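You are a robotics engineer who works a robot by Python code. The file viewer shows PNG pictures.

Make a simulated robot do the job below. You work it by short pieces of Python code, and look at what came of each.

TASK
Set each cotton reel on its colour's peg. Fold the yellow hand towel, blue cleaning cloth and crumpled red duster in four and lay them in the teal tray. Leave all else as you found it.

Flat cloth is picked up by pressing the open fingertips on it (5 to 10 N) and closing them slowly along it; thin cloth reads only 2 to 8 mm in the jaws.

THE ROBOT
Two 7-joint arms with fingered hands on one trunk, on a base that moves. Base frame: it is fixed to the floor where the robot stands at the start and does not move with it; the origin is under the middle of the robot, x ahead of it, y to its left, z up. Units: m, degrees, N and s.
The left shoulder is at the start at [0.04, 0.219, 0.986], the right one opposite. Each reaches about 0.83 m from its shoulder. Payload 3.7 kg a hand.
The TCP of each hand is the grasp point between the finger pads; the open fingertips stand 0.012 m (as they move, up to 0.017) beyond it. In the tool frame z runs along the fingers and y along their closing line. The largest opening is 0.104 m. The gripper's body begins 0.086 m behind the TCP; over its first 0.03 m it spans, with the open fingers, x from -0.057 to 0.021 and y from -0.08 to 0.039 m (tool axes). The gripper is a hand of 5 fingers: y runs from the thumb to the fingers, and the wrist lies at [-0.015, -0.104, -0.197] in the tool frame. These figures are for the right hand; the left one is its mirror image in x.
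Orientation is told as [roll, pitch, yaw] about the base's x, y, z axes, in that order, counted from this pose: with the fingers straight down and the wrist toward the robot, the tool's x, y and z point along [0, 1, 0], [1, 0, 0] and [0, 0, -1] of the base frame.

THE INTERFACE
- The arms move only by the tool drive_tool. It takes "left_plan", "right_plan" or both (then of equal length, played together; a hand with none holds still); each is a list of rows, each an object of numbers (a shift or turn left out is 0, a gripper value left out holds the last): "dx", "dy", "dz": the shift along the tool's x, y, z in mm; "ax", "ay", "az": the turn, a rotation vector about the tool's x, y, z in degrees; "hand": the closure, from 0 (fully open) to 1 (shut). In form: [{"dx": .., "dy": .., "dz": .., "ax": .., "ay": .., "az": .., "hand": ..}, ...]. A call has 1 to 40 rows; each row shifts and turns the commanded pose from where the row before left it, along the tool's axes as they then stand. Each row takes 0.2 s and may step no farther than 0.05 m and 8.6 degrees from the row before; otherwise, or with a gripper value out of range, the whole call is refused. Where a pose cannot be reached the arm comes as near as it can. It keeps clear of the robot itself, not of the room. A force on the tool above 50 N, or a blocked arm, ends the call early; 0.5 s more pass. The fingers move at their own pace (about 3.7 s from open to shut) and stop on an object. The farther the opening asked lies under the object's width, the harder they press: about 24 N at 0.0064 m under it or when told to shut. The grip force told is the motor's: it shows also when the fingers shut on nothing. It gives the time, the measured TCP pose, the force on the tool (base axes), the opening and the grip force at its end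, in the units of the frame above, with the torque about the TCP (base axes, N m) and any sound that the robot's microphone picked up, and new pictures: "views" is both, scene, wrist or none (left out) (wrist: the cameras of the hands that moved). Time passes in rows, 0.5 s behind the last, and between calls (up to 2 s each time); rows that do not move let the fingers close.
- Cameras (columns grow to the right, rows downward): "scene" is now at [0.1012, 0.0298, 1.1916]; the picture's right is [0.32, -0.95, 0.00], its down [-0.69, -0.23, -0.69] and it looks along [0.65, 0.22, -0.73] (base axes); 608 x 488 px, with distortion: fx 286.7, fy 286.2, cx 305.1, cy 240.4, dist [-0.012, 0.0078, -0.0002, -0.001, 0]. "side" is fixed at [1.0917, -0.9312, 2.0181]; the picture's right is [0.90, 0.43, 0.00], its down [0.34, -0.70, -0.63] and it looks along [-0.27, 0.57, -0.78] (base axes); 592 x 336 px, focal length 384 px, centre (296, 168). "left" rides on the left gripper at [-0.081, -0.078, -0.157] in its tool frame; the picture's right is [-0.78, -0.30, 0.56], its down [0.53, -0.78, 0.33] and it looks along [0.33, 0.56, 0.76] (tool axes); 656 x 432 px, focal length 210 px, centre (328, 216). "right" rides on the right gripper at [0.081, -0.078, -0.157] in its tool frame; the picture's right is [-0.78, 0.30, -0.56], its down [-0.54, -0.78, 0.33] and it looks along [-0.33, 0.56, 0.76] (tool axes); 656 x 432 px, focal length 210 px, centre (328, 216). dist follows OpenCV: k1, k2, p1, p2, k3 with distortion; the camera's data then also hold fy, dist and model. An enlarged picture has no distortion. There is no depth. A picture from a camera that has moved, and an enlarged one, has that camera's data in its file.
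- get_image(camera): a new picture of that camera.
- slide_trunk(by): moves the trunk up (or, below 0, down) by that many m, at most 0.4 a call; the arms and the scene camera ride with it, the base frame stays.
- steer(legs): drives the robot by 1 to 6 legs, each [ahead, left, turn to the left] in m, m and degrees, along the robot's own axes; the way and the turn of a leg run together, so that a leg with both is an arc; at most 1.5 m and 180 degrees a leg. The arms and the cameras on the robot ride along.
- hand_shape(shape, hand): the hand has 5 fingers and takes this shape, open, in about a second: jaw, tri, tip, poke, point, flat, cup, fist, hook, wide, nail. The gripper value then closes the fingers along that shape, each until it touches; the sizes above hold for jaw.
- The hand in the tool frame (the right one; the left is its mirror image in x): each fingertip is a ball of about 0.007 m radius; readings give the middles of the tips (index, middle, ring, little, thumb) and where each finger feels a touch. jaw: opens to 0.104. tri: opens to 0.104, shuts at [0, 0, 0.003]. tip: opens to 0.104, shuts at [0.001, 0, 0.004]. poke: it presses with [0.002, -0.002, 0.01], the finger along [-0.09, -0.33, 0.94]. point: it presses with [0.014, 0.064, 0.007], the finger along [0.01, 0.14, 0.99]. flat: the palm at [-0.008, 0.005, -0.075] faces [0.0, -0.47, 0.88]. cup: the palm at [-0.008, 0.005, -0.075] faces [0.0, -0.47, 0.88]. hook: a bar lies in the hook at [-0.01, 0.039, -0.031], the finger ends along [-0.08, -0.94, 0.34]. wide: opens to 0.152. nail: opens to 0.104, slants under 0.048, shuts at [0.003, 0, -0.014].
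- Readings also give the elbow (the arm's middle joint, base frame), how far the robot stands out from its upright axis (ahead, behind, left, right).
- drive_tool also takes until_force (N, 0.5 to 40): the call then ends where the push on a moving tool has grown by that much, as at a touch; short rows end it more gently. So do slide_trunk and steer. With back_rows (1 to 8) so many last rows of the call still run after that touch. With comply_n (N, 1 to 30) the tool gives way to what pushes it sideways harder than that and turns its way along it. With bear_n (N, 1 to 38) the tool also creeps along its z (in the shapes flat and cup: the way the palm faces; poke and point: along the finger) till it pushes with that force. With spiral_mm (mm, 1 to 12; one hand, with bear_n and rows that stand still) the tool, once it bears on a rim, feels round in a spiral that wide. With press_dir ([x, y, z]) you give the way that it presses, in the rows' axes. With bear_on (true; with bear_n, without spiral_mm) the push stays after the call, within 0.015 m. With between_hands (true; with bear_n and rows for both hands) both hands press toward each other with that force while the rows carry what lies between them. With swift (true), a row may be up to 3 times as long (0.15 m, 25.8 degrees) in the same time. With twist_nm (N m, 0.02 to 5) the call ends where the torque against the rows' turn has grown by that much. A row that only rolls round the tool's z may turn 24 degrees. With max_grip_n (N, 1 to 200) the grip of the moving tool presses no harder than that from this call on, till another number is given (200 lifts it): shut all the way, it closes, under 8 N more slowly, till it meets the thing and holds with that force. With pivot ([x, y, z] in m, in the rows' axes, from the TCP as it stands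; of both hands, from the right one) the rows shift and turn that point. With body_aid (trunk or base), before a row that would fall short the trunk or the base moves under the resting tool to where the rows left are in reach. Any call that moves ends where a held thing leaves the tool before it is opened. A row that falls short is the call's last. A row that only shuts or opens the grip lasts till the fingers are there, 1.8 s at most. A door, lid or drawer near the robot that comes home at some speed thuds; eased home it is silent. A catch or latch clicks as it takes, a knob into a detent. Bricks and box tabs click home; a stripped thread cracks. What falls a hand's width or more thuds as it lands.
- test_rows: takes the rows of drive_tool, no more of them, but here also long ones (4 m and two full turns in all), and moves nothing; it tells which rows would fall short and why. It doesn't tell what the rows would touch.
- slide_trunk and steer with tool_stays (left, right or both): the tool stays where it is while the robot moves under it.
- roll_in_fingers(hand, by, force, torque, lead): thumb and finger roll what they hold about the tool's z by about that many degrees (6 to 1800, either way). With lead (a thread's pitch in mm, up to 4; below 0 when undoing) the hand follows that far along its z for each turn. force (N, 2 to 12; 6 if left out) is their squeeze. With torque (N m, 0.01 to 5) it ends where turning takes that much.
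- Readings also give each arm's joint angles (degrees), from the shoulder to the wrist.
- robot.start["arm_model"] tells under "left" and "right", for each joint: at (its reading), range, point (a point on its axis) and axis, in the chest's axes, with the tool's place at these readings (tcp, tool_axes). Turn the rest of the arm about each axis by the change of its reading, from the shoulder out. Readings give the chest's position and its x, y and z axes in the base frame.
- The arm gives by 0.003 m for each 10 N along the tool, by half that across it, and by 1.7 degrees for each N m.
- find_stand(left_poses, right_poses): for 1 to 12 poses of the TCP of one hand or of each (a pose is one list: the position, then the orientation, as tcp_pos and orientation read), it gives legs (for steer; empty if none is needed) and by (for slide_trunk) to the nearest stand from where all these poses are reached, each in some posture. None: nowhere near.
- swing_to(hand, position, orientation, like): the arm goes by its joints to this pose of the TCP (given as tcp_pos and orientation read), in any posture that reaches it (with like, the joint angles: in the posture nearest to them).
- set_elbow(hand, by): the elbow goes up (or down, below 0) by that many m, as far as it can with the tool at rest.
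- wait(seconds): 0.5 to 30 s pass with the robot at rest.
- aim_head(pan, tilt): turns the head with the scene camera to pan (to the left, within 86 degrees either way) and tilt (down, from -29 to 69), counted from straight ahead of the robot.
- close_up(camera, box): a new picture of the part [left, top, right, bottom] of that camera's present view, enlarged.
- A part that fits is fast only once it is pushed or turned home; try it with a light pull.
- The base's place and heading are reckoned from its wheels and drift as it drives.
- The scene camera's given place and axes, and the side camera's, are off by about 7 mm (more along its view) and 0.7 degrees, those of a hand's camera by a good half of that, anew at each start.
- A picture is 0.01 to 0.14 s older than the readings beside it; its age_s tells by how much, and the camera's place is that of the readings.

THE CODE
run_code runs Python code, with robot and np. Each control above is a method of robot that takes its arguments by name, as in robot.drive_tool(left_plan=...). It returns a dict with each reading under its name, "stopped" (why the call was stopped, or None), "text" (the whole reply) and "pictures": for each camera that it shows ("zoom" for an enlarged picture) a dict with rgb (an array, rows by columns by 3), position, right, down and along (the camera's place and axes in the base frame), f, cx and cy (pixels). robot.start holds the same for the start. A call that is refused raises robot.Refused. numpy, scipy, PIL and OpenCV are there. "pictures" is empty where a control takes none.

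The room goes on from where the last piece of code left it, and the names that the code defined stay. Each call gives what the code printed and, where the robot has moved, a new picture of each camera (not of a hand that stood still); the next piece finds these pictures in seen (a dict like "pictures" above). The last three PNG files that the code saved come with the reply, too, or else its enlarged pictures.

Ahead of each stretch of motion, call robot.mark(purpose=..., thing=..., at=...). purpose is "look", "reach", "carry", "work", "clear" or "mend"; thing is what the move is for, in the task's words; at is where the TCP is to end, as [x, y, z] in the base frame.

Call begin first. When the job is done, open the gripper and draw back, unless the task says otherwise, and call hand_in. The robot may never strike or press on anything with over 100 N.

Request:
begin()

```text
The code runs in /workdir/runs/start0.
clock: 0.0
left_tcp_pos: [0.3113, 0.4233, 0.9684]
left_orientation: [-0.2, 0.1, -0.4]
left_ft_force: [0.0, 0.0, 0.0]
left_moment: [0.0, 0.0, 0.0]
left_grip_width: 0.1036
left_grasp_force: 0.1
left_shape: jaw
left_fingertips: [[-0.0063, 0.0585, 0.0032], [0.011, 0.0587, 0.0046], [0.0277, 0.0598, 0.0001], [0.0422, 0.057, -0.019], [0.0, -0.0588, 0.0013]]
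left_joint angles: [58.1, 115.7, -29.5, 122.5, 107.9, -72.5, 18.2]
left_elbow: [-0.0602, 0.509, 1.0688]
right_tcp_pos: [0.4236, 0.0084, 0.9698]
right_orientation: [0.1, 0.3, -0.1]
right_ft_force: [0.0, 0.0, 0.0]
right_moment: [0.0, 0.0, 0.0]
right_grip_width: 0.1036
right_grasp_force: 0.1
right_shape: jaw
right_fingertips: [[0.0061, 0.0582, 0.0032], [-0.0114, 0.0588, 0.0037], [-0.0284, 0.0592, 0.0], [-0.0427, 0.0574, -0.0197], [0.0008, -0.059, 0.0017]]
right_joint angles: [114.6, 17.9, -80.8, 107.2, -99.5, 98.4, -92.2]
right_elbow: [0.3189, -0.298, 1.1171]
trunk travel left (down, up): [-0.223, 0.248]
robot x, y, heading: [-0.0009, 0.0039, 0.2]
stands out: [0.5, 0.43, 0.58, 0.36]
chest position: [0.0001, 0.0018, 0.9854]
chest axes: [[1.0, 0.0, 0.0], [0.0, 1.0, -0.0018], [0.0, 0.0018, 1.0]]
head pan, tilt: [18.8, 46.5]
at 0 s; pictures: scene, right, left, side
```

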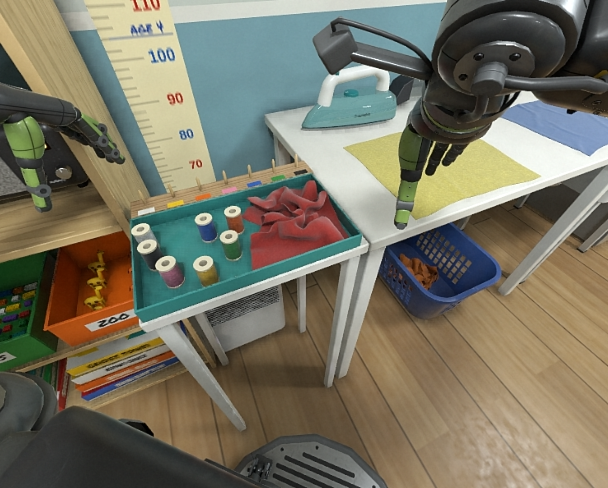

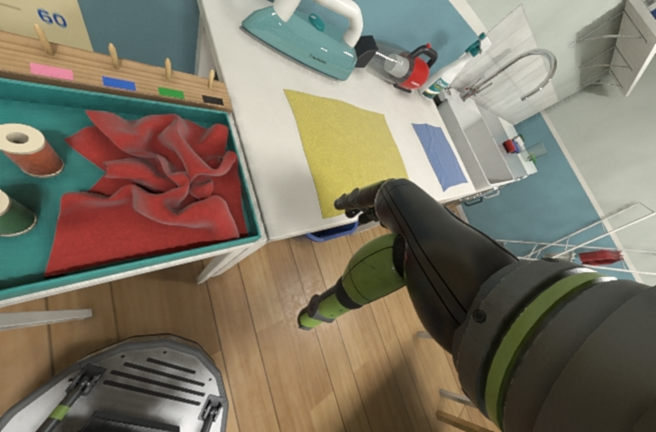

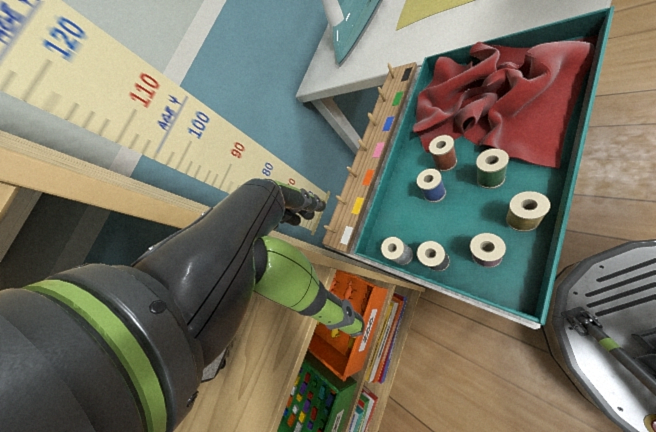

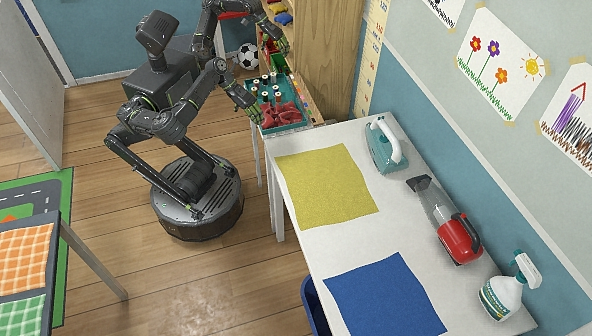

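```python
import json
print(robot.start.keys())
for k,v in robot.start['pictures'].items():
    print(k,{a:(b if a!='rgb' else b.shape) for a,b in v.items()})
print(robot.start['arm_model'])
z1=robot.close_up(camera='scene',box=[110,140,380,340])
z2=robot.close_up(camera='left',box=[310,0,630,330])
z3=robot.close_up(camera='right',box=[0,0,300,300])
print({a:(b if a!='rgb' else b.shape) for a,b in z1['pictures']['zoom'].items()})
```

```text
dict_keys(['stopped', 'text', 'clock', 'left_tcp_pos', 'left_orientation', 'left_ft_force', 'left_moment', 'left_grip_width', 'left_grasp_force', 'left_shape', 'left_fingertips', 'left_joint angles', 'left_elbow', 'right_tcp_pos', 'right_orientation', 'right_ft_force', 'right_moment', 'right_grip_width', 'right_grasp_force', 'right_shape', 'right_fingertips', 'right_joint angles', 'right_elbow', 'trunk travel left (down, up)', 'robot x, y, heading', 'stands out', 'chest position', 'chest axes', 'head pan, tilt', 'pictures', 'arm_model'])
scene {'position': array([0.1012, 0.0298, 1.1916]), 'right': array([ 0.3218, -0.9468,  0.0017]), 'down': array([-0.6865, -0.2346, -0.6883]), 'along': array([ 0.6521,  0.2204, -0.7254]), 'f': 286.7, 'cx': 305.1, 'cy': 240.4, 'fy': 286.2, 'dist': array([-0.012 ,  0.0078, -0.0002, -0.001 ,  0.    ]), 'model': 'radial', 'age_s': 0.047, 'rgb': (488, 608, 3)}
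right {'position': array([0.3464, 0.0896, 1.1272]), 'right': array([ 0.2966, -0.7774,  0.5546]), 'down': array([-0.7804, -0.532 , -0.3284]), 'along': array([ 0.5504, -0.3353, -0.7646]), 'f': 209.7, 'cx': 328.0, 'cy': 216.0, 'age_s': 0.029, 'rgb': (432, 656, 3)}
left {'position': array([0.233 , 0.3435, 1.1262]), 'right': array([-0.3041, -0.776 , -0.5525]), 'down': array([-0.7728,  0.5401, -0.3332]), 'along': array([ 0.5569,  0.3257, -0.764 ]), 'f': 209.7, 'cx': 328.0, 'cy': 216.0, 'age_s': 0.034, 'rgb': (432, 656, 3)}
side {'position': array([ 1.0917, -0.9312,  2.0181]), 'right': array([0.9006, 0.4347, 0.    ]), 'down': array([ 0.3371, -0.6984, -0.6314]), 'along': array([-0.2745,  0.5686, -0.7755]), 'f': 383.9, 'cx': 296.0, 'cy': 168.0, 'age_s': 0.065, 'rgb': (336, 592, 3)}
{'left': {'at': [58.12, 115.66, -29.46, 122.45, 107.91, -72.46, 18.24], 'range': [[-66.0, 170.0], [-23.0, 147.0], [-147.0, 147.0], [2.0, 144.0], [-164.0, 164.0], [-115.0, 115.0], [-172.0, 172.0]], 'point': [[0.04, 0.1488, 0.0009], [0.04, 0.2174, 0.001], [0.005, 0.3031, 0.0229], [-0.0599, 0.5074, 0.0841], [0.0275, 0.4963, 0.1219], [0.2073, 0.4357, 0.1822], [0.2403, 0.4355, 0.1382]], 'axis': [[0.0, -1.0, -0.0018], [0.5281, -0.0015, 0.8492], [0.3677, -0.901, -0.2303], [0.4067, 0.3785, -0.8315], [-0.903, 0.3045, -0.3031], [-0.2568, -0.9481, -0.1873], [-0.6006, 0.0047, 0.7996]], 'slides': [False, False, False, False, False, False, False], 'tcp': [0.3113, 0.4199, -0.0152], 'tool_axes': [[0.0069, 1.0, -0.0007], [1.0, -0.0069, -0.0015], [-0.0015, -0.0007, -1.0]]}, 'right': {'at': [114.61, 17.93, -80.82, 107.2, -99.51, 98.36, -92.21], 'range': [[-66.0, 170.0], [-23.0, 147.0], [-147.0, 147.0], [2.0, 144.0], [-164.0, 164.0], [-115.0, 115.0], [-172.0, 172.0]], 'point': [[0.04, -0.1524, 0.0003], [0.04, -0.2209, 0.0002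], [0.1223, -0.2503, 0.0378], [0.3186, -0.3, 0.1312], [0.3312, -0.2078, 0.1538], [0.3202, -0.0111, 0.1825], [0.3531, -0.0109, 0.1384]], 'axis': [[0.0, -1.0, -0.0018], [0.4165, 0.0016, -0.9092], [0.865, -0.3086, 0.3957], [-0.4558, -0.1533, 0.8768], [-0.0552, 0.988, 0.1441], [-0.8009, 0.0423, -0.5973], [0.598, 0.0032, -0.8015]], 'slides': [False, False, False, False, False, False, False], 'tcp': [0.4237, 0.0047, -0.0152], 'tool_axes': [[0.0012, 1.0, 0.0048], [1.0, -0.0011, -0.0048], [-0.0048, 0.0048, -1.0]]}}
{'position': array([0.1012, 0.0298, 1.1916]), 'right': array([ 0.3218, -0.9468,  0.0017]), 'down': array([-0.6865, -0.2346, -0.6883]), 'along': array([ 0.6521,  0.2204, -0.7254]), 'f': 644.0, 'cx': 439.2, 'cy': 243.8, 'age_s': 0.047, 'rgb': (486, 608, 3)}
at 0 s; pictures: 002_zoom.png, 003_zoom.png, 004_zoom.png
```

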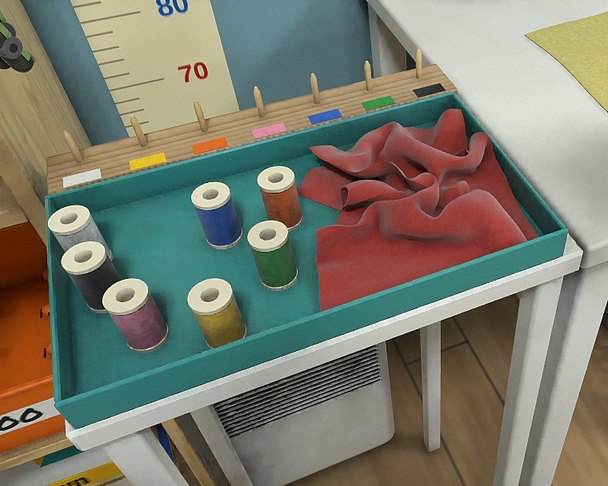

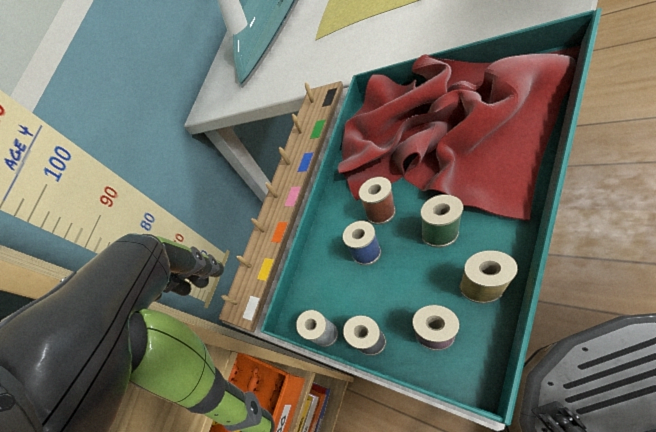

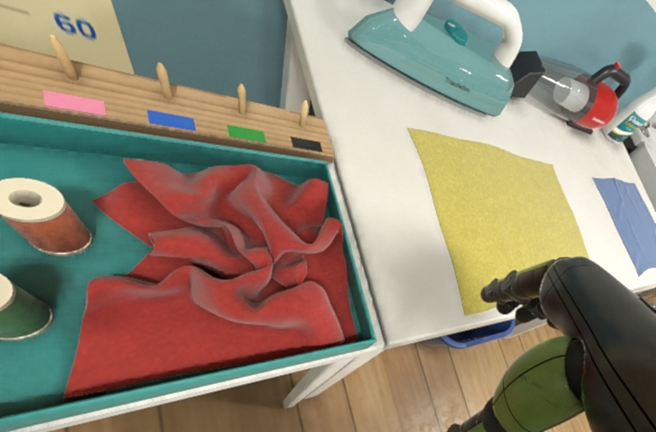

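```python
import cv2, pickle
from PIL import Image, ImageDraw
from scipy.spatial.transform import Rotation as Rot
def ray(p,u,v):
    if 'dist' in p and p.get('dist') is not None:
        K=np.array([[p['f'],0,p['cx']],[0,p.get('fy',p['f']),p['cy']],[0,0,1.]])
        x,y=cv2.undistortPoints(np.array([[[u,v]]],float),K,np.array(p['dist'],float))[0,0]
    else:
        x=(u-p['cx'])/p['f']; y=(v-p['cy'])/p['f']
    d=np.array(p['along'])+x*np.array(p['right'])+y*np.array(p['down'])
    return np.array(p['position'],float),d/np.linalg.norm(d)
def onz(p,u,v,z):
    o,d=ray(p,u,v); return o+d*(z-o[2])/d[2]
def proj(p,X):
    r=np.array(X,float)-p['position']
    x=r@p['right']/(r@p['along']); y=r@p['down']/(r@p['along'])
    if 'dist' in p and p.get('dist') is not None:
        k1,k2,p1,p2,k3=p['dist']; r2=x*x+y*y
        c=1+k1*r2+k2*r2*r2+k3*r2**3
        x,y=x*c+2*p1*x*y+p2*(r2+2*x*x), y*c+p1*(r2+2*y*y)+2*p2*x*y
    return np.array([p['cx']+p['f']*x,p['cy']+p.get('fy',p['f'])*y])
def tri(obs):
    A=np.zeros((3,3));b=np.zeros(3);L=[]
    for p,u,v in obs:
        o,d=ray(p,u,v);M=np.eye(3)-np.outer(d,d);A+=M;b+=M@o;L.append((o,M))
    X=np.linalg.solve(A,b)
    return X,[float(np.linalg.norm(M@(X-o))) for o,M in L]
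def zoom(cam,box):
    return robot.close_up(camera=cam,box=box)['pictures']['zoom']
def save(p,name,scale=1,grid=0):
    im=Image.fromarray(p['rgb'] if isinstance(p,dict) else p)
    if scale!=1: im=im.resize((int(im.width*scale),int(im.height*scale)),Image.LANCZOS)
    if grid:
        d=ImageDraw.Draw(im)
        for x in range(0,int(im.width/scale),grid):
            d.line([(x*scale,0),(x*scale,6)],fill=(255,255,0)); d.text((x*scale+2,6),str(x),fill=(255,255,0))
        for y in range(0,int(im.height/scale),grid):
            d.line([(0,y*scale),(6,y*scale)],fill=(255,255,0)); d.text((8,y*scale-5),str(y),fill=(255,255,0))
    im.save(name)
np.set_printoptions(precision=4,suppress=True,linewidth=150)
S0=robot.start['pictures']
zs=zoom('scene',[120,190,260,300]); save(zs,'a.png',1.5,50)
zl=zoom('left',[370,120,570,290]); save(zl,'b.png',1.5,50)
zd=zoom('side',[235,60,325,140]); save(zd,'c.png',1.5,50)
```

```text
at 0 s; pictures: a.png, b.png, c.png
```

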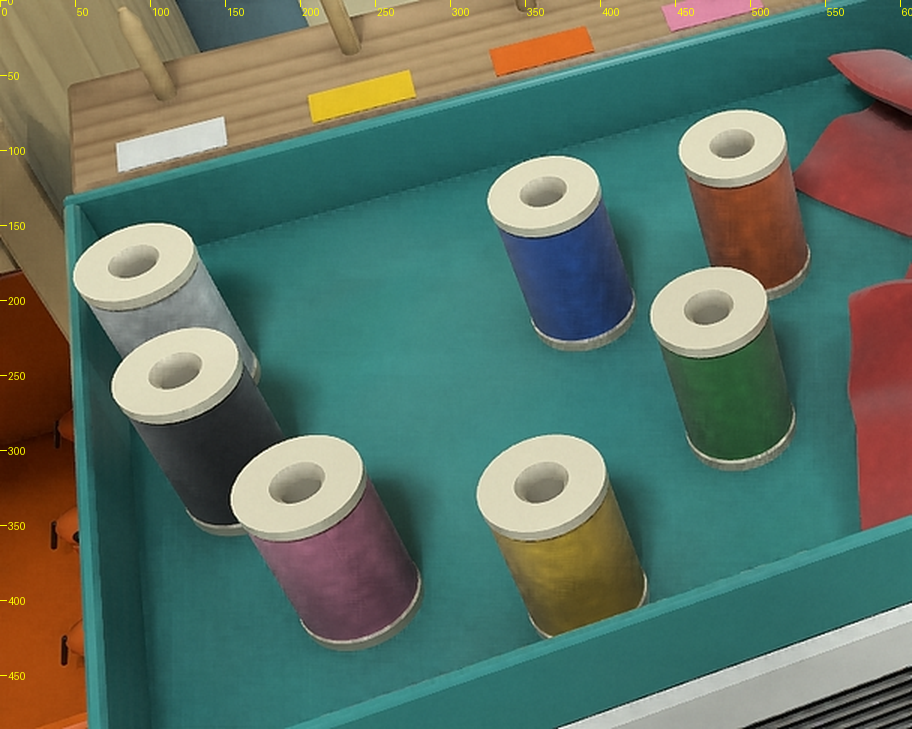

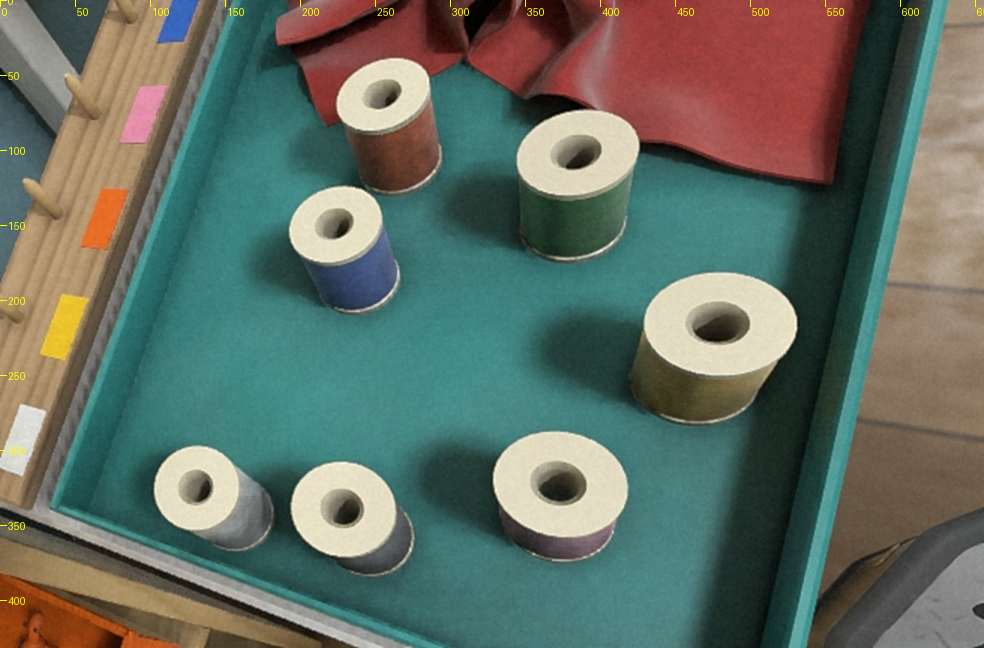

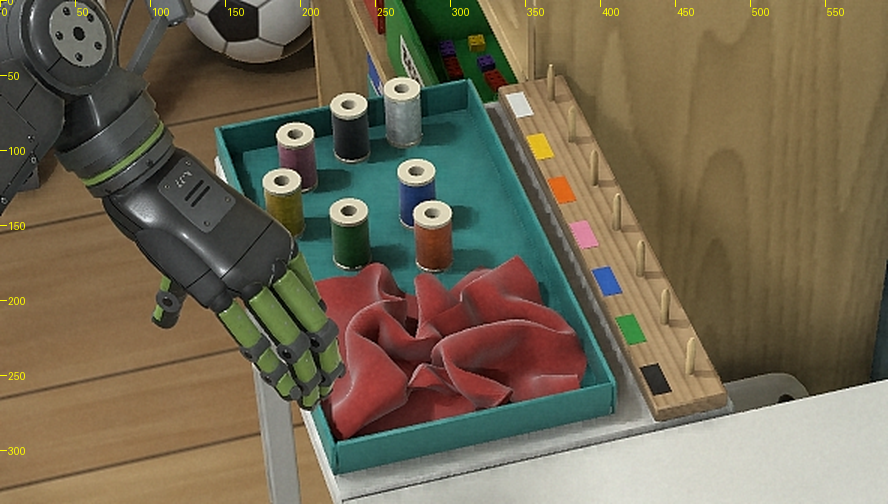

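```python
R_s=dict(white=(133,260),black=(175,371),pink=(297,484),yellow=(541,483),blue=(543,191),orange=(731,144),green=(708,307))
R_l=dict(white=(196,486),black=(342,508),pink=(559,483),yellow=(718,323),blue=(335,223),orange=(382,94),green=(576,152))
R_d=dict(white=(402,88),black=(349,104),pink=(295,133),yellow=(282,180),blue=(416,170),orange=(433,212),green=(349,210))
def un(uv,s=1.5): return ((uv[0]+.5)/s-.5,(uv[1]+.5)/s-.5)
for k in R_s:
    print(k,tri([(zs,*un(R_s[k])),(zl,*un(R_l[k]))]),tri([(zs,*un(R_s[k])),(zl,*un(R_l[k])),(zd,*un(R_d[k]))]))
zs2=zoom('scene',[125,140,325,230]); save(zs2,'a.png',2,50)
zl2=zoom('left',[300,55,440,255]); save(zl2,'b.png',2,50)
zr2=zoom('right',[0,0,260,260]); save(zr2,'c.png',2,50)
```

```text
white (array([0.3262, 0.3868, 0.8698]), [0.002495539400845719, 0.0024955394008457045]) (array([0.3291, 0.3899, 0.8667]), [0.0017758673481183304, 0.004344886783965641, 0.003115800574889799])
black (array([0.2993, 0.3524, 0.8693]), [0.0026390153649070345, 0.0026390153649070427]) (array([0.3017, 0.3549, 0.8669]), [0.0018448809310479008, 0.00446222636615035, 0.003362672418065703])
pink (array([0.2799, 0.3038, 0.8694]), [0.0027431172636769225, 0.0027431172636768696]) (array([0.282 , 0.3058, 0.8678]), [0.001935312949252113, 0.004560971907457109, 0.003635474730770672])
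yellow (array([0.2972, 0.2523, 0.8698]), [0.0026702696647139435, 0.0026702696647139083]) (array([0.2998, 0.2541, 0.8678]), [0.0016522975956247507, 0.004826674435554112, 0.003931539412265646])
blue (array([0.381 , 0.3047, 0.8695]), [0.002347532484184373, 0.0023475324841843786]) (array([0.3843, 0.3069, 0.8672]), [0.0013600288513098023, 0.004495060582746324, 0.00362996037908859])
orange (array([0.4131, 0.2678, 0.8696]), [0.002140804111774089, 0.0021408041117739396]) (array([0.4171, 0.2699, 0.867 ]), [0.0009824256946807395, 0.004747747491726945, 0.004091168215126976])
green (array([0.3574, 0.2438, 0.87  ]), [0.0023922697142641793, 0.002392269714264146]) (array([0.3607, 0.2456, 0.8675]), [0.0012936296455705364, 0.004796387947656908, 0.003989154665533307])
at 0 s; pictures: a.png, b.png, c.png
```

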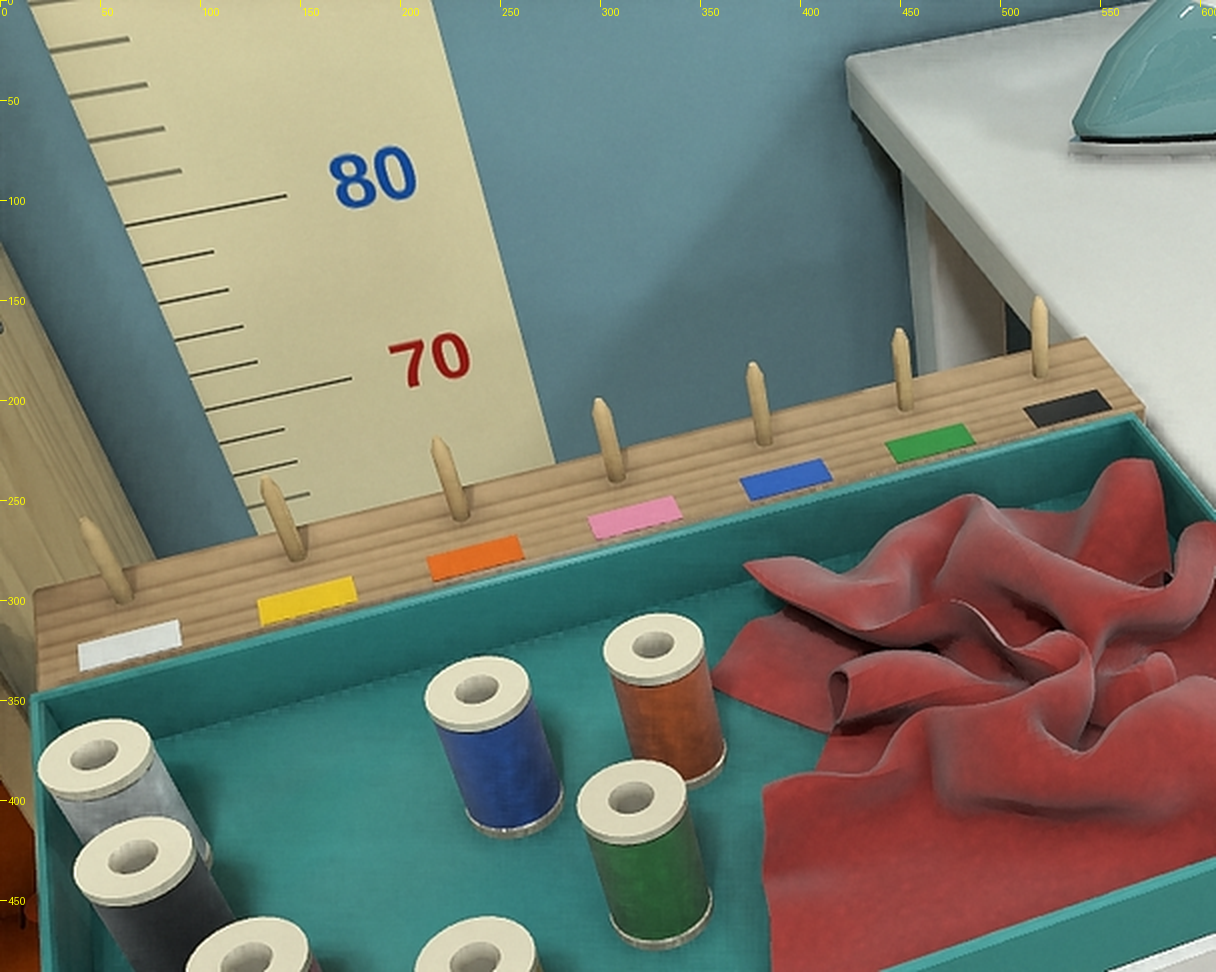

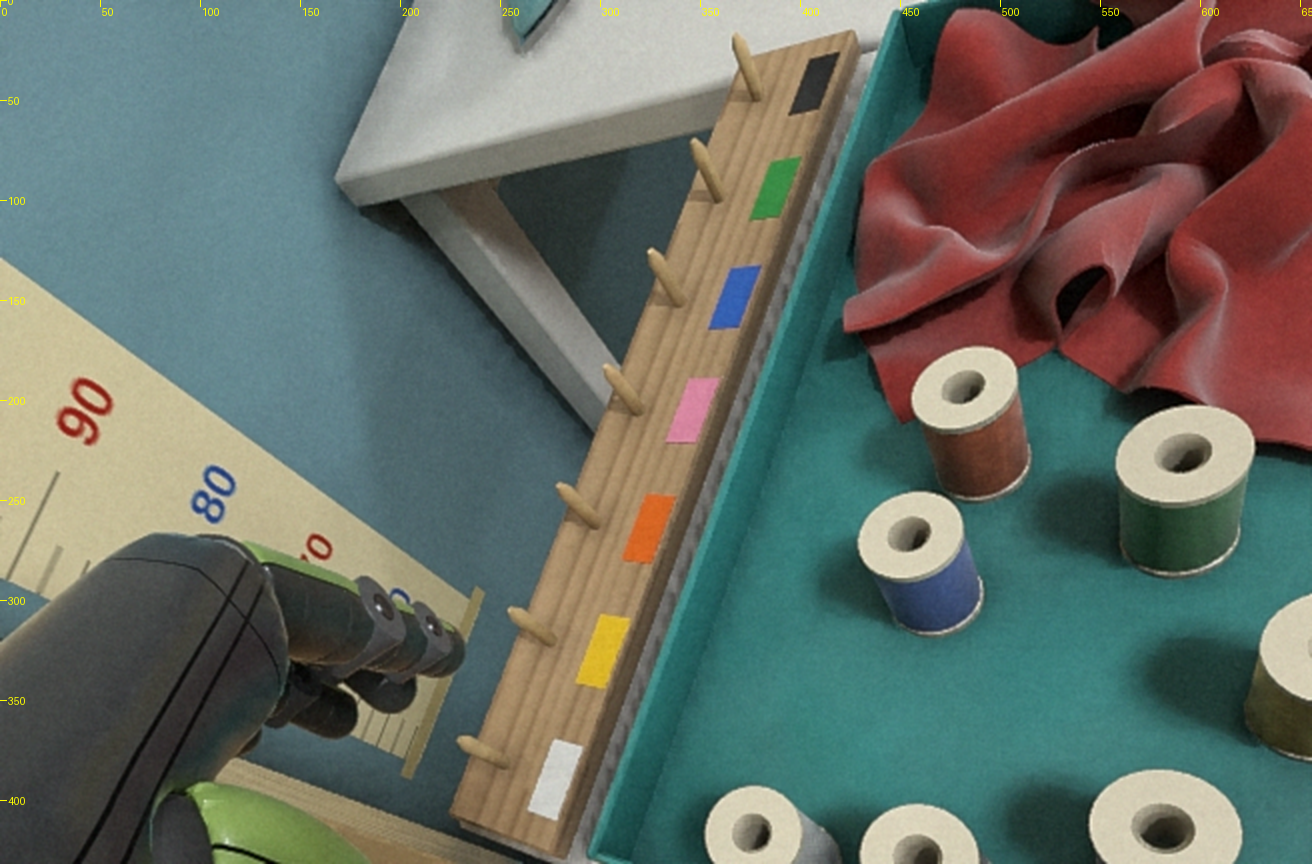

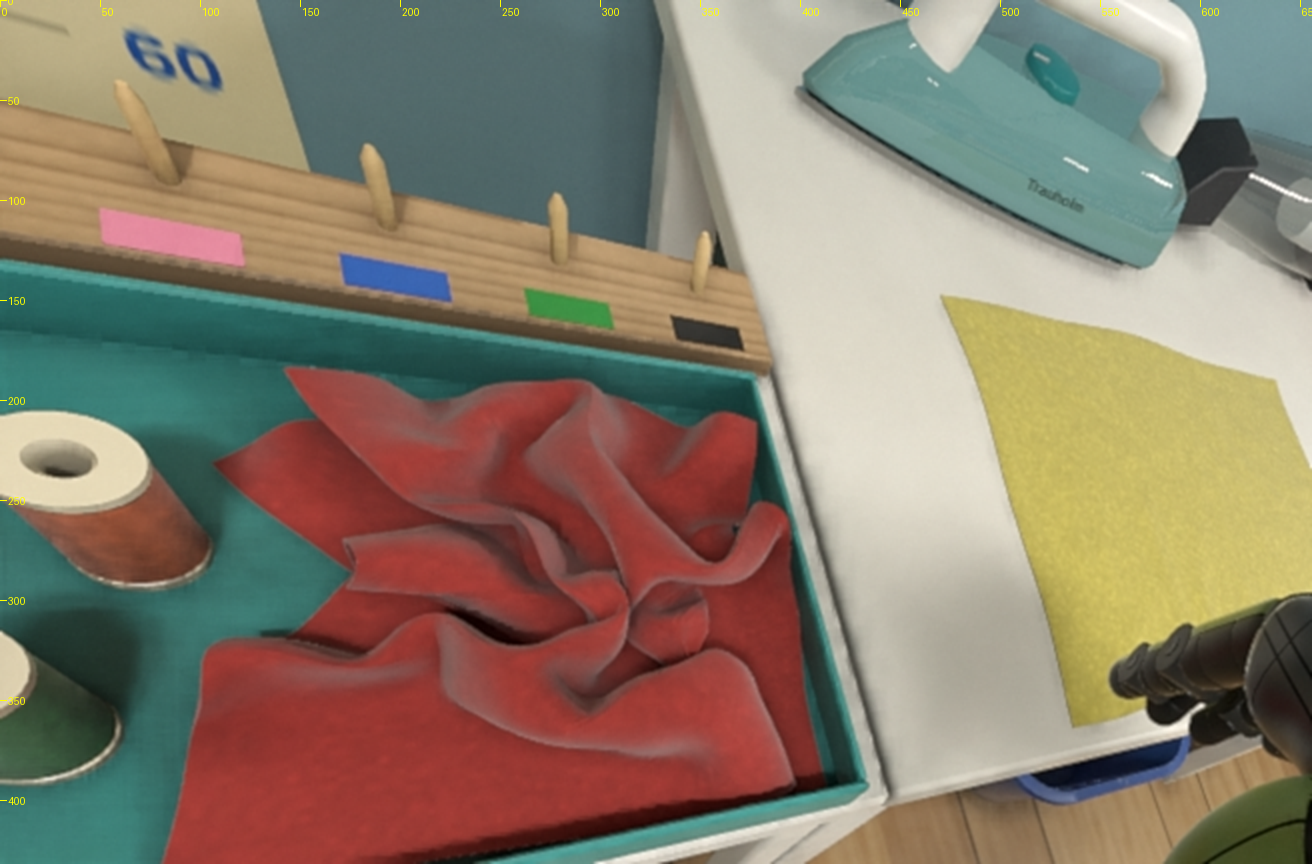

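```python
cols=['white','yellow','orange','pink','blue','green','black']
Pt_s=dict(zip(cols,[(85,519),(266,478),(436,438),(599,399),(752,363),(899,329),(1039,297)]))
Pb_s=dict(zip(cols,[(123,597),(297,555),(460,515),(617,477),(765,440),(906,406),(1041,373)]))
Pt_l=dict(zip(cols,[(460,741),(511,611),(559,486),(605,366),(651,251),(695,140),(737,35)]))
Pb_l=dict(zip(cols,[(503,762),(550,639),(595,523),(638,410),(680,302),(718,198),(756,96)]))
Pt_r=dict(pink=(120,83),blue=(367,146),green=(557,194),black=(706,232))
Pb_r=dict(pink=(170,177),blue=(388,224),green=(560,260),black=(699,289))
Pt_d=dict(zip(cols,[(550,65),(571,106),(594,150),(617,194),(640,241),(665,289),(691,339)]))
OBS={}
def add(name,cam,p,uv,s): OBS.setdefault(name,[]).append((cam,p,*un(uv,s)))
for k in cols:
    add('r_'+k,'scene',zs,R_s[k],1.5);add('r_'+k,'left',zl,R_l[k],1.5);add('r_'+k,'side',zd,R_d[k],1.5)
    add('t_'+k,'scene',zs2,Pt_s[k],2);add('t_'+k,'left',zl2,Pt_l[k],2);add('t_'+k,'side',zd,Pt_d[k],1.5)
    add('b_'+k,'scene',zs2,Pb_s[k],2);add('b_'+k,'left',zl2,Pb_l[k],2)
    if k in Pt_r: add('t_'+k,'right',zr2,Pt_r[k],2);add('b_'+k,'right',zr2,Pb_r[k],2)
add('r_orange','right',zr2,(58,459),2)
add('dustA','scene',zs2,(744,565),2);add('dustA','left',zl2,(845,330),2);add('dustA','right',zr2,(286,369),2)
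add('dustB','scene',zs2,(712,688),2);add('dustB','left',zl2,(903,421),2);add('dustB','right',zr2,(214,463),2)
add('tabFL','scene',zs2,(847,60),2);add('tabFL','left',zl2,(335,180),2)
add('rackNR','scene',zs2,(1146,409),2);add('rackNR','left',zl2,(853,31),2);add('rackNR','right',zr2,(770,360),2)
for k in OBS: print(k,tri([o[1:] for o in OBS[k]]))
y1=zoom('scene',[330,80,608,303]); save(y1,'a.png',2,50)
y2=zoom('side',[250,100,560,336]); save(y2,'b.png',2,50)
y3=zoom('right',[240,50,520,260]); save(y3,'c.png',2,50)
```

```text
r_white (array([0.3291, 0.3899, 0.8667]), [0.0017758673481183304, 0.004344886783965641, 0.003115800574889799])
t_white (array([0.4173, 0.471 , 0.8616]), [0.0022919853935429134, 0.0039751294675755494, 0.0024151675683132564])
b_white (array([0.4134, 0.4667, 0.8348]), [0.002274305698541606, 0.002274305698541533])
r_yellow (array([0.2998, 0.2541, 0.8678]), [0.0016522975956247507, 0.004826674435554112, 0.003931539412265646])
t_yellow (array([0.454 , 0.4312, 0.862 ]), [0.0019116155744960833, 0.003929559484308595, 0.002799201331273649])
b_yellow (array([0.4504, 0.4275, 0.8343]), [0.002116185932621736, 0.0021161859326215508])
r_orange (array([0.4173, 0.2699, 0.867 ]), [0.0008535533469310564, 0.004864317829828018, 0.003990377054814104, 0.00038984406078331597])
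t_orange (array([0.4916, 0.3918, 0.8617]), [0.0015224426606134565, 0.0038785370641959667, 0.0026496614593607836])
b_orange (array([0.4865, 0.3885, 0.8344]), [0.002198716959024871, 0.0021987169590249435])
r_pink (array([0.282 , 0.3058, 0.8678]), [0.001935312949252113, 0.004560971907457109, 0.003635474730770672])
t_pink (array([0.5283, 0.3522, 0.8626]), [0.001489842982336969, 0.004008869155341498, 0.0028432077031076645, 0.0008985630207543594])
b_pink (array([0.5255, 0.3499, 0.8333]), [0.0013968573292825828, 0.002993432073091438, 0.0016198554189076131])
r_blue (array([0.3843, 0.3069, 0.8672]), [0.0013600288513098023, 0.004495060582746324, 0.00362996037908859])
t_blue (array([0.5647, 0.3124, 0.8629]), [0.0015044738772779708, 0.0043216177183513435, 0.0026568032522134534, 0.0013657017472635874])
b_blue (array([0.5608, 0.3102, 0.8344]), [0.0016320571481576824, 0.003019486227102672, 0.0014262828051932865])
r_green (array([0.3607, 0.2456, 0.8675]), [0.0012936296455705364, 0.004796387947656908, 0.003989154665533307])
t_green (array([0.6017, 0.2727, 0.8632]), [0.0013464257592945006, 0.004866793918973466, 0.0030166208850369424, 0.0016980529508578363])
b_green (array([0.5975, 0.2714, 0.8344]), [0.001389887502358675, 0.002605868302101729, 0.0013161506727281606])
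r_black (array([0.3017, 0.3549, 0.8669]), [0.0018448809310479008, 0.00446222636615035, 0.003362672418065703])
t_black (array([0.6387, 0.2333, 0.8631]), [0.0013323214833773868, 0.005437814112732733, 0.003285721728589445, 0.0020450982030463536])
b_black (array([0.6336, 0.232 , 0.8352]), [0.001077987368015392, 0.002251182717494811, 0.0013104501977087395])
dustA (array([0.4794, 0.2753, 0.8479]), [0.0012614536978687537, 0.002976955743029739, 0.0017543087483952136])
dustB (array([0.4491, 0.2766, 0.823 ]), [0.001393484245214144, 0.002850536437924433, 0.0030747254955834397])
tabFL (array([0.894 , 0.4307, 0.8193]), [0.0022820676964554246, 0.0022820676964556714])
rackNR (array([0.6252, 0.1893, 0.8343]), [0.0016745753630365316, 0.002345513641096299, 0.0022483690817885994])
at 0 s; pictures: a.png, b.png, c.png
```

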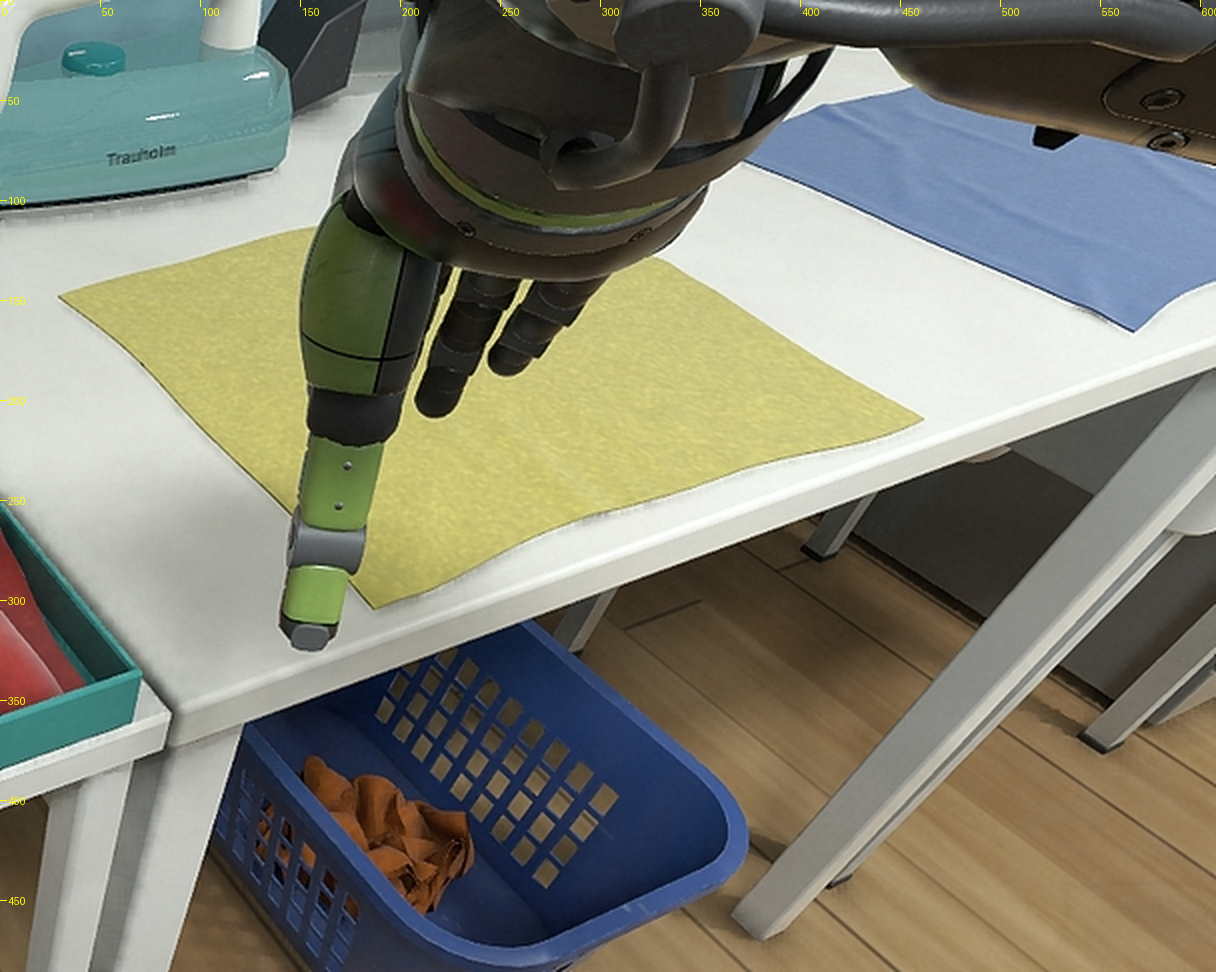

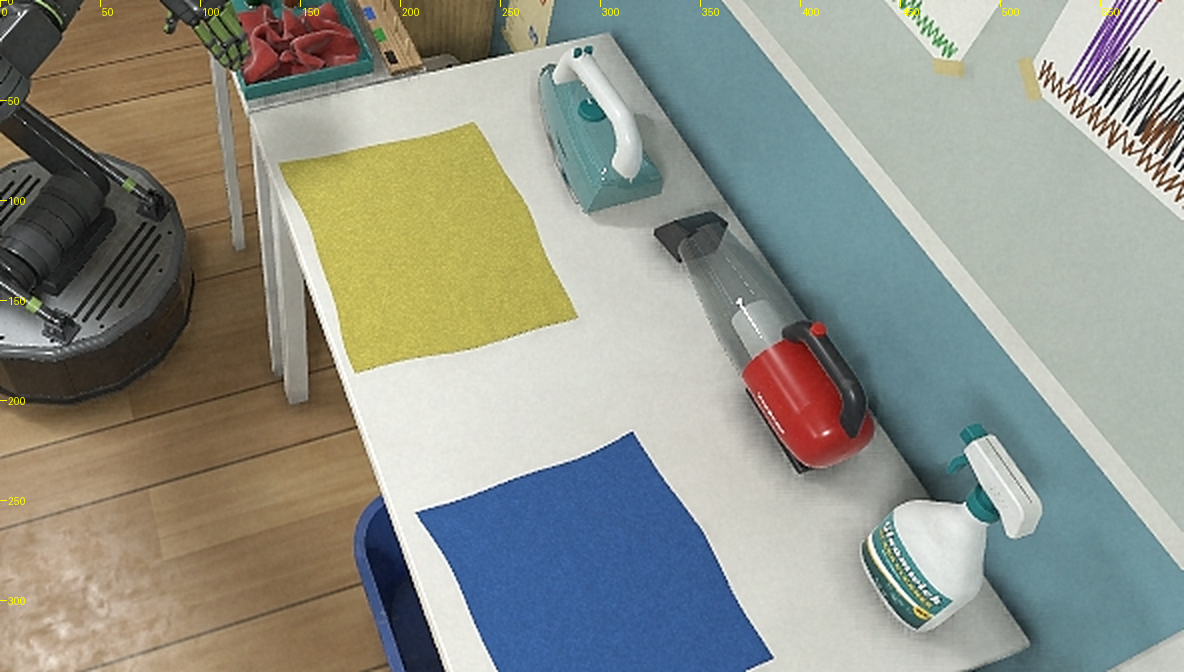

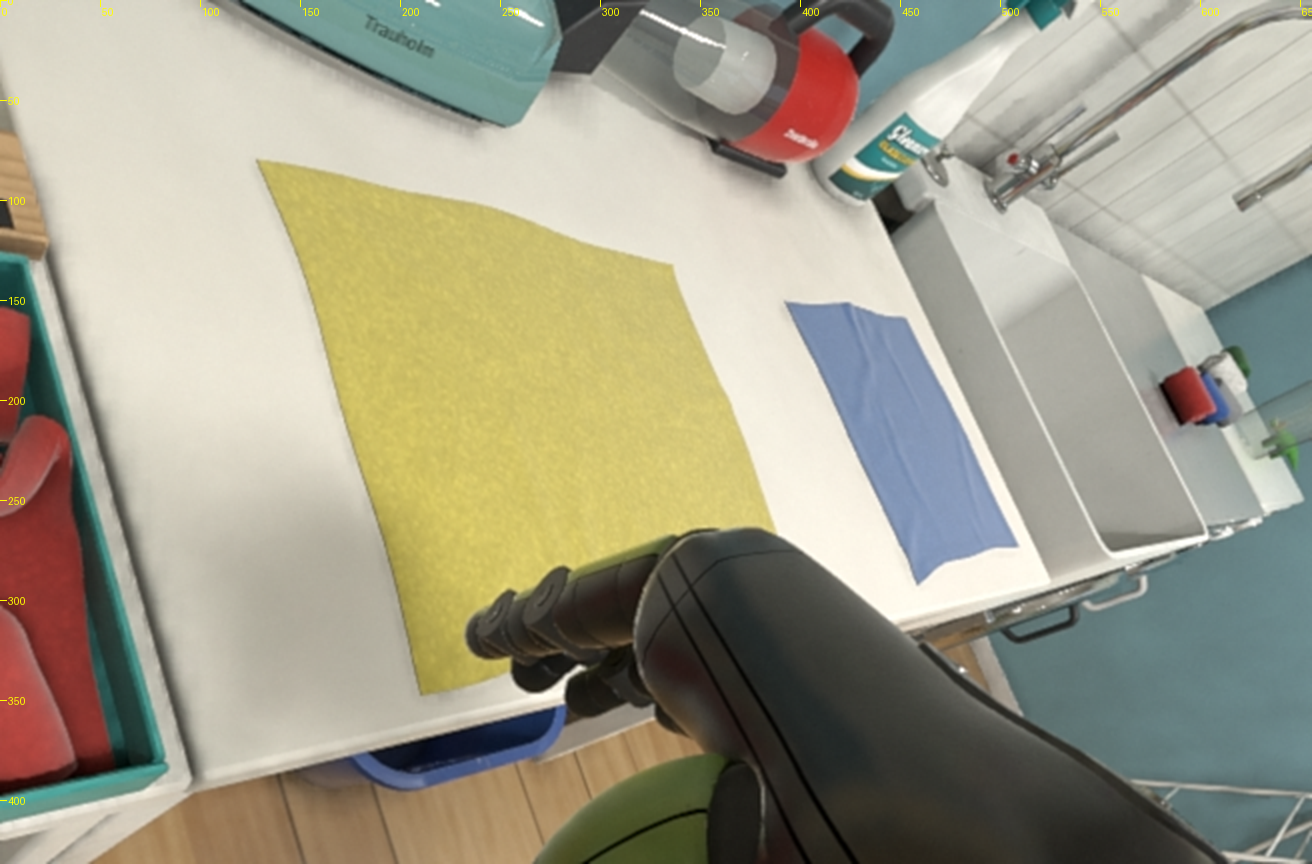

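```python
add('yFL','scene',y1,(59,297),2);add('yFL','side',y2,(473,122),2);add('yFL','right',y3,(257,159),2)
add('yNL','scene',y1,(373,608),2);add('yNL','side',y2,(279,163),2);add('yNL','right',y3,(420,695),2)
add('yNR','scene',y1,(924,419),2);add('yNR','side',y2,(356,372),2)
add('yFR','side',y2,(578,317),2);add('yFR','right',y3,(673,264),2)
add('bNL','scene',y1,(1134,332),2);add('bNL','side',y2,(416,513),2);add('bNL','right',y3,(918,585),2)
add('bFL','side',y2,(633,432),2);add('bFL','right',y3,(785,301),2)
add('bFR','side',y2,(773,658),2);add('bFR','right',y3,(906,317),2)
add('tabFL','side',y2,(610,33),2)
add('trayNR','scene',y1,(141,672),2);add('trayNR','right',y3,(167,767),2);add('trayNR','side',zd,(335,448),1.5)
add('trayFR','scene',zs2,(1135,415),2);add('trayFR','right',zr2,(757,373),2);add('trayFR','side',zd,(614,378),1.5)
add('trayFL','scene',zs2,(32,696),2);add('trayFL','left',zl2,(589,856),2);add('trayFL','side',zd,(472,80),1.5)
add('trayNL','scene',S0['scene'],(139,321),1);add('trayNL','left',S0['left'],(545,325),1);add('trayNL','side',zd,(215,129),1.5)
from scipy.optimize import least_squares
cams=['scene','left','right','side']
sig={'scene':(0.005,0.5),'side':(0.006,0.5),'left':(0.003,0.3),'right':(0.003,0.3)}
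def corr(p,c):
    # c: 6-vector in camera axes (shift, rotvec)
    A=np.array([p['right'],p['down'],p['along']]).T
    q=dict(p); q['position']=np.array(p['position'])+A@c[:3]
    B=A@Rot.from_rotvec(c[3:]).as_matrix()
    q['right'],q['down'],q['along']=B.T
    return q
names=list(OBS)
X0=np.array([tri([o[1:] for o in OBS[k]])[0] for k in names])
def res(x):
    C=x[:24].reshape(4,6);X=x[24:].reshape(-1,3);r=[]
    for i,c in enumerate(cams): r+=list(C[i,:3]/sig[c][0])+list(C[i,3:]/np.radians(sig[c][1]))
    for k,Xk in zip(names,X):
        for cam,p,u,v in OBS[k]:
            r+=list((proj(corr(p,C[cams.index(cam)]),Xk)-[u,v])/0.8)
    # level priors
    for grp in (['r_'+c for c in cols],['t_'+c for c in cols],['yFL','yNL','yNR','yFR','bNL','bFL','bFR']):
        z=np.array([X[names.index(g),2] for g in grp]); r+=list((z-z.mean())/0.0007)
    for c in cols: r+=list((X[names.index('t_'+c),:2]-X[names.index('b_'+c),:2])/0.001)
    return np.array(r)
sol=least_squares(res,np.r_[np.zeros(24),X0.ravel()],loss='soft_l1')
C=sol.x[:24].reshape(4,6);CC=dict(zip(cams,C));PT=dict(zip(names,sol.x[24:].reshape(-1,3)))
for c in cams: print(c,CC[c][:3]*1000,np.degrees(CC[c][3:]))
print(np.sqrt(np.mean(sol.fun[24:]**2)))
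d=PT['t_black']-PT['t_white'];TH=np.degrees(np.arctan2(d[1],d[0]))+90;print('table heading',TH)
def Rz(a): return Rot.from_euler('z',a,degrees=True).as_matrix()
for k in names: print(k,PT[k],Rz(-TH)@PT[k])
```

```text
scene [-0.2732  0.8855 -0.66  ] [-0.2026 -0.0572 -0.1009]
left [ 0.3678 -2.2253  3.5032] [-0.2547 -0.3364 -0.1714]
right [-0.6685  0.1804 -2.4678] [-0.2859  0.3365 -0.2359]
side [-4.525  -0.4912 -1.4831] [-0.0917  0.0316 -0.0909]
0.7864797405238061
table heading 43.36660239548131
r_white [0.3279 0.3893 0.8657] [0.5057 0.0579 0.8657]
t_white [0.4154 0.47   0.8612] [0.6247 0.0564 0.8612]
b_white [0.4153 0.4702 0.8304] [0.6248 0.0566 0.8304]
r_yellow [0.2995 0.254  0.8655] [ 0.3921 -0.021   0.8655]
t_yellow [0.4521 0.4306 0.8611] [0.6244 0.0026 0.8611]
b_yellow [0.4523 0.4306 0.8304] [0.6245 0.0024 0.8304]
r_orange [0.4161 0.2701 0.8653] [ 0.488  -0.0894  0.8653]
t_orange [0.4894 0.3917 0.861 ] [ 0.6247 -0.0513  0.861 ]
b_orange [0.4892 0.3917 0.8301] [ 0.6247 -0.0512  0.8301]
r_pink [0.2816 0.3055 0.8654] [0.4145 0.0287 0.8654]
t_pink [0.5266 0.3525 0.8611] [ 0.6249 -0.1054  0.8611]
b_pink [0.5272 0.3524 0.8292] [ 0.6252 -0.1058  0.8292]
r_blue [0.3833 0.3069 0.8657] [ 0.4894 -0.0401  0.8657]
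t_blue [0.5632 0.3131 0.8614] [ 0.6244 -0.1591  0.8614]
b_blue [0.5635 0.3129 0.8297] [ 0.6245 -0.1594  0.8297]
r_green [0.3601 0.2458 0.8656] [ 0.4306 -0.0686  0.8656]
t_green [0.6005 0.2738 0.8614] [ 0.6246 -0.2133  0.8614]
b_green [0.601  0.274  0.8293] [ 0.6251 -0.2135  0.8293]
r_black [0.3009 0.3545 0.8653] [0.4622 0.0511 0.8653]
t_black [0.6378 0.2345 0.8611] [ 0.6247 -0.2675  0.8611]
b_black [0.6384 0.2345 0.8294] [ 0.6251 -0.2679  0.8294]
dustA [0.4811 0.2774 0.844 ] [ 0.5402 -0.1286  0.844 ]
dustB [0.4497 0.2787 0.8206] [ 0.5183 -0.1062  0.8206]
tabFL [0.9055 0.4381 0.8117] [ 0.9591 -0.3033  0.8117]
rackNR [0.6316 0.1913 0.8274] [ 0.5905 -0.2947  0.8274]
yFL [0.7805 0.1578 0.8164] [ 0.6758 -0.4213  0.8164]
yNL [ 0.5568 -0.0407  0.8165] [ 0.3768 -0.4119  0.8165]
yNR [ 0.8051 -0.3057  0.8165] [ 0.3754 -0.775   0.8165]
yFR [ 1.031  -0.1063  0.8168] [ 0.6766 -0.7852  0.8168]
bNL [ 0.9454 -0.4403  0.8162] [ 0.3849 -0.9692  0.8162]
bFL [ 1.1406 -0.2336  0.8164] [ 0.6688 -0.953   0.8164]
bFR [ 1.3479 -0.4223  0.8162] [ 0.6899 -1.2326  0.8162]
trayNR [0.4561 0.0478 0.843 ] [ 0.3644 -0.2784  0.843 ]
trayFR [0.6011 0.1856 0.8462] [ 0.5644 -0.2779  0.8462]
trayFL [0.3571 0.4475 0.8436] [0.5669 0.0802 0.8436]
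trayNL [0.2066 0.3066 0.8357] [0.3607 0.081  0.8357]
at 0 s; pictures: none, as the robot has not moved
```

```python
s1=zoom('scene',[0,0,300,241]); save(s1,'a.png',1.7,50)
s2=zoom('side',[190,0,410,140]); save(s2,'b.png',2,50)
s3=zoom('left',[0,130,460,432]); save(s3,'c.png',1.7,50)
```

```text
at 0 s; pictures: a.png, b.png, c.png
```

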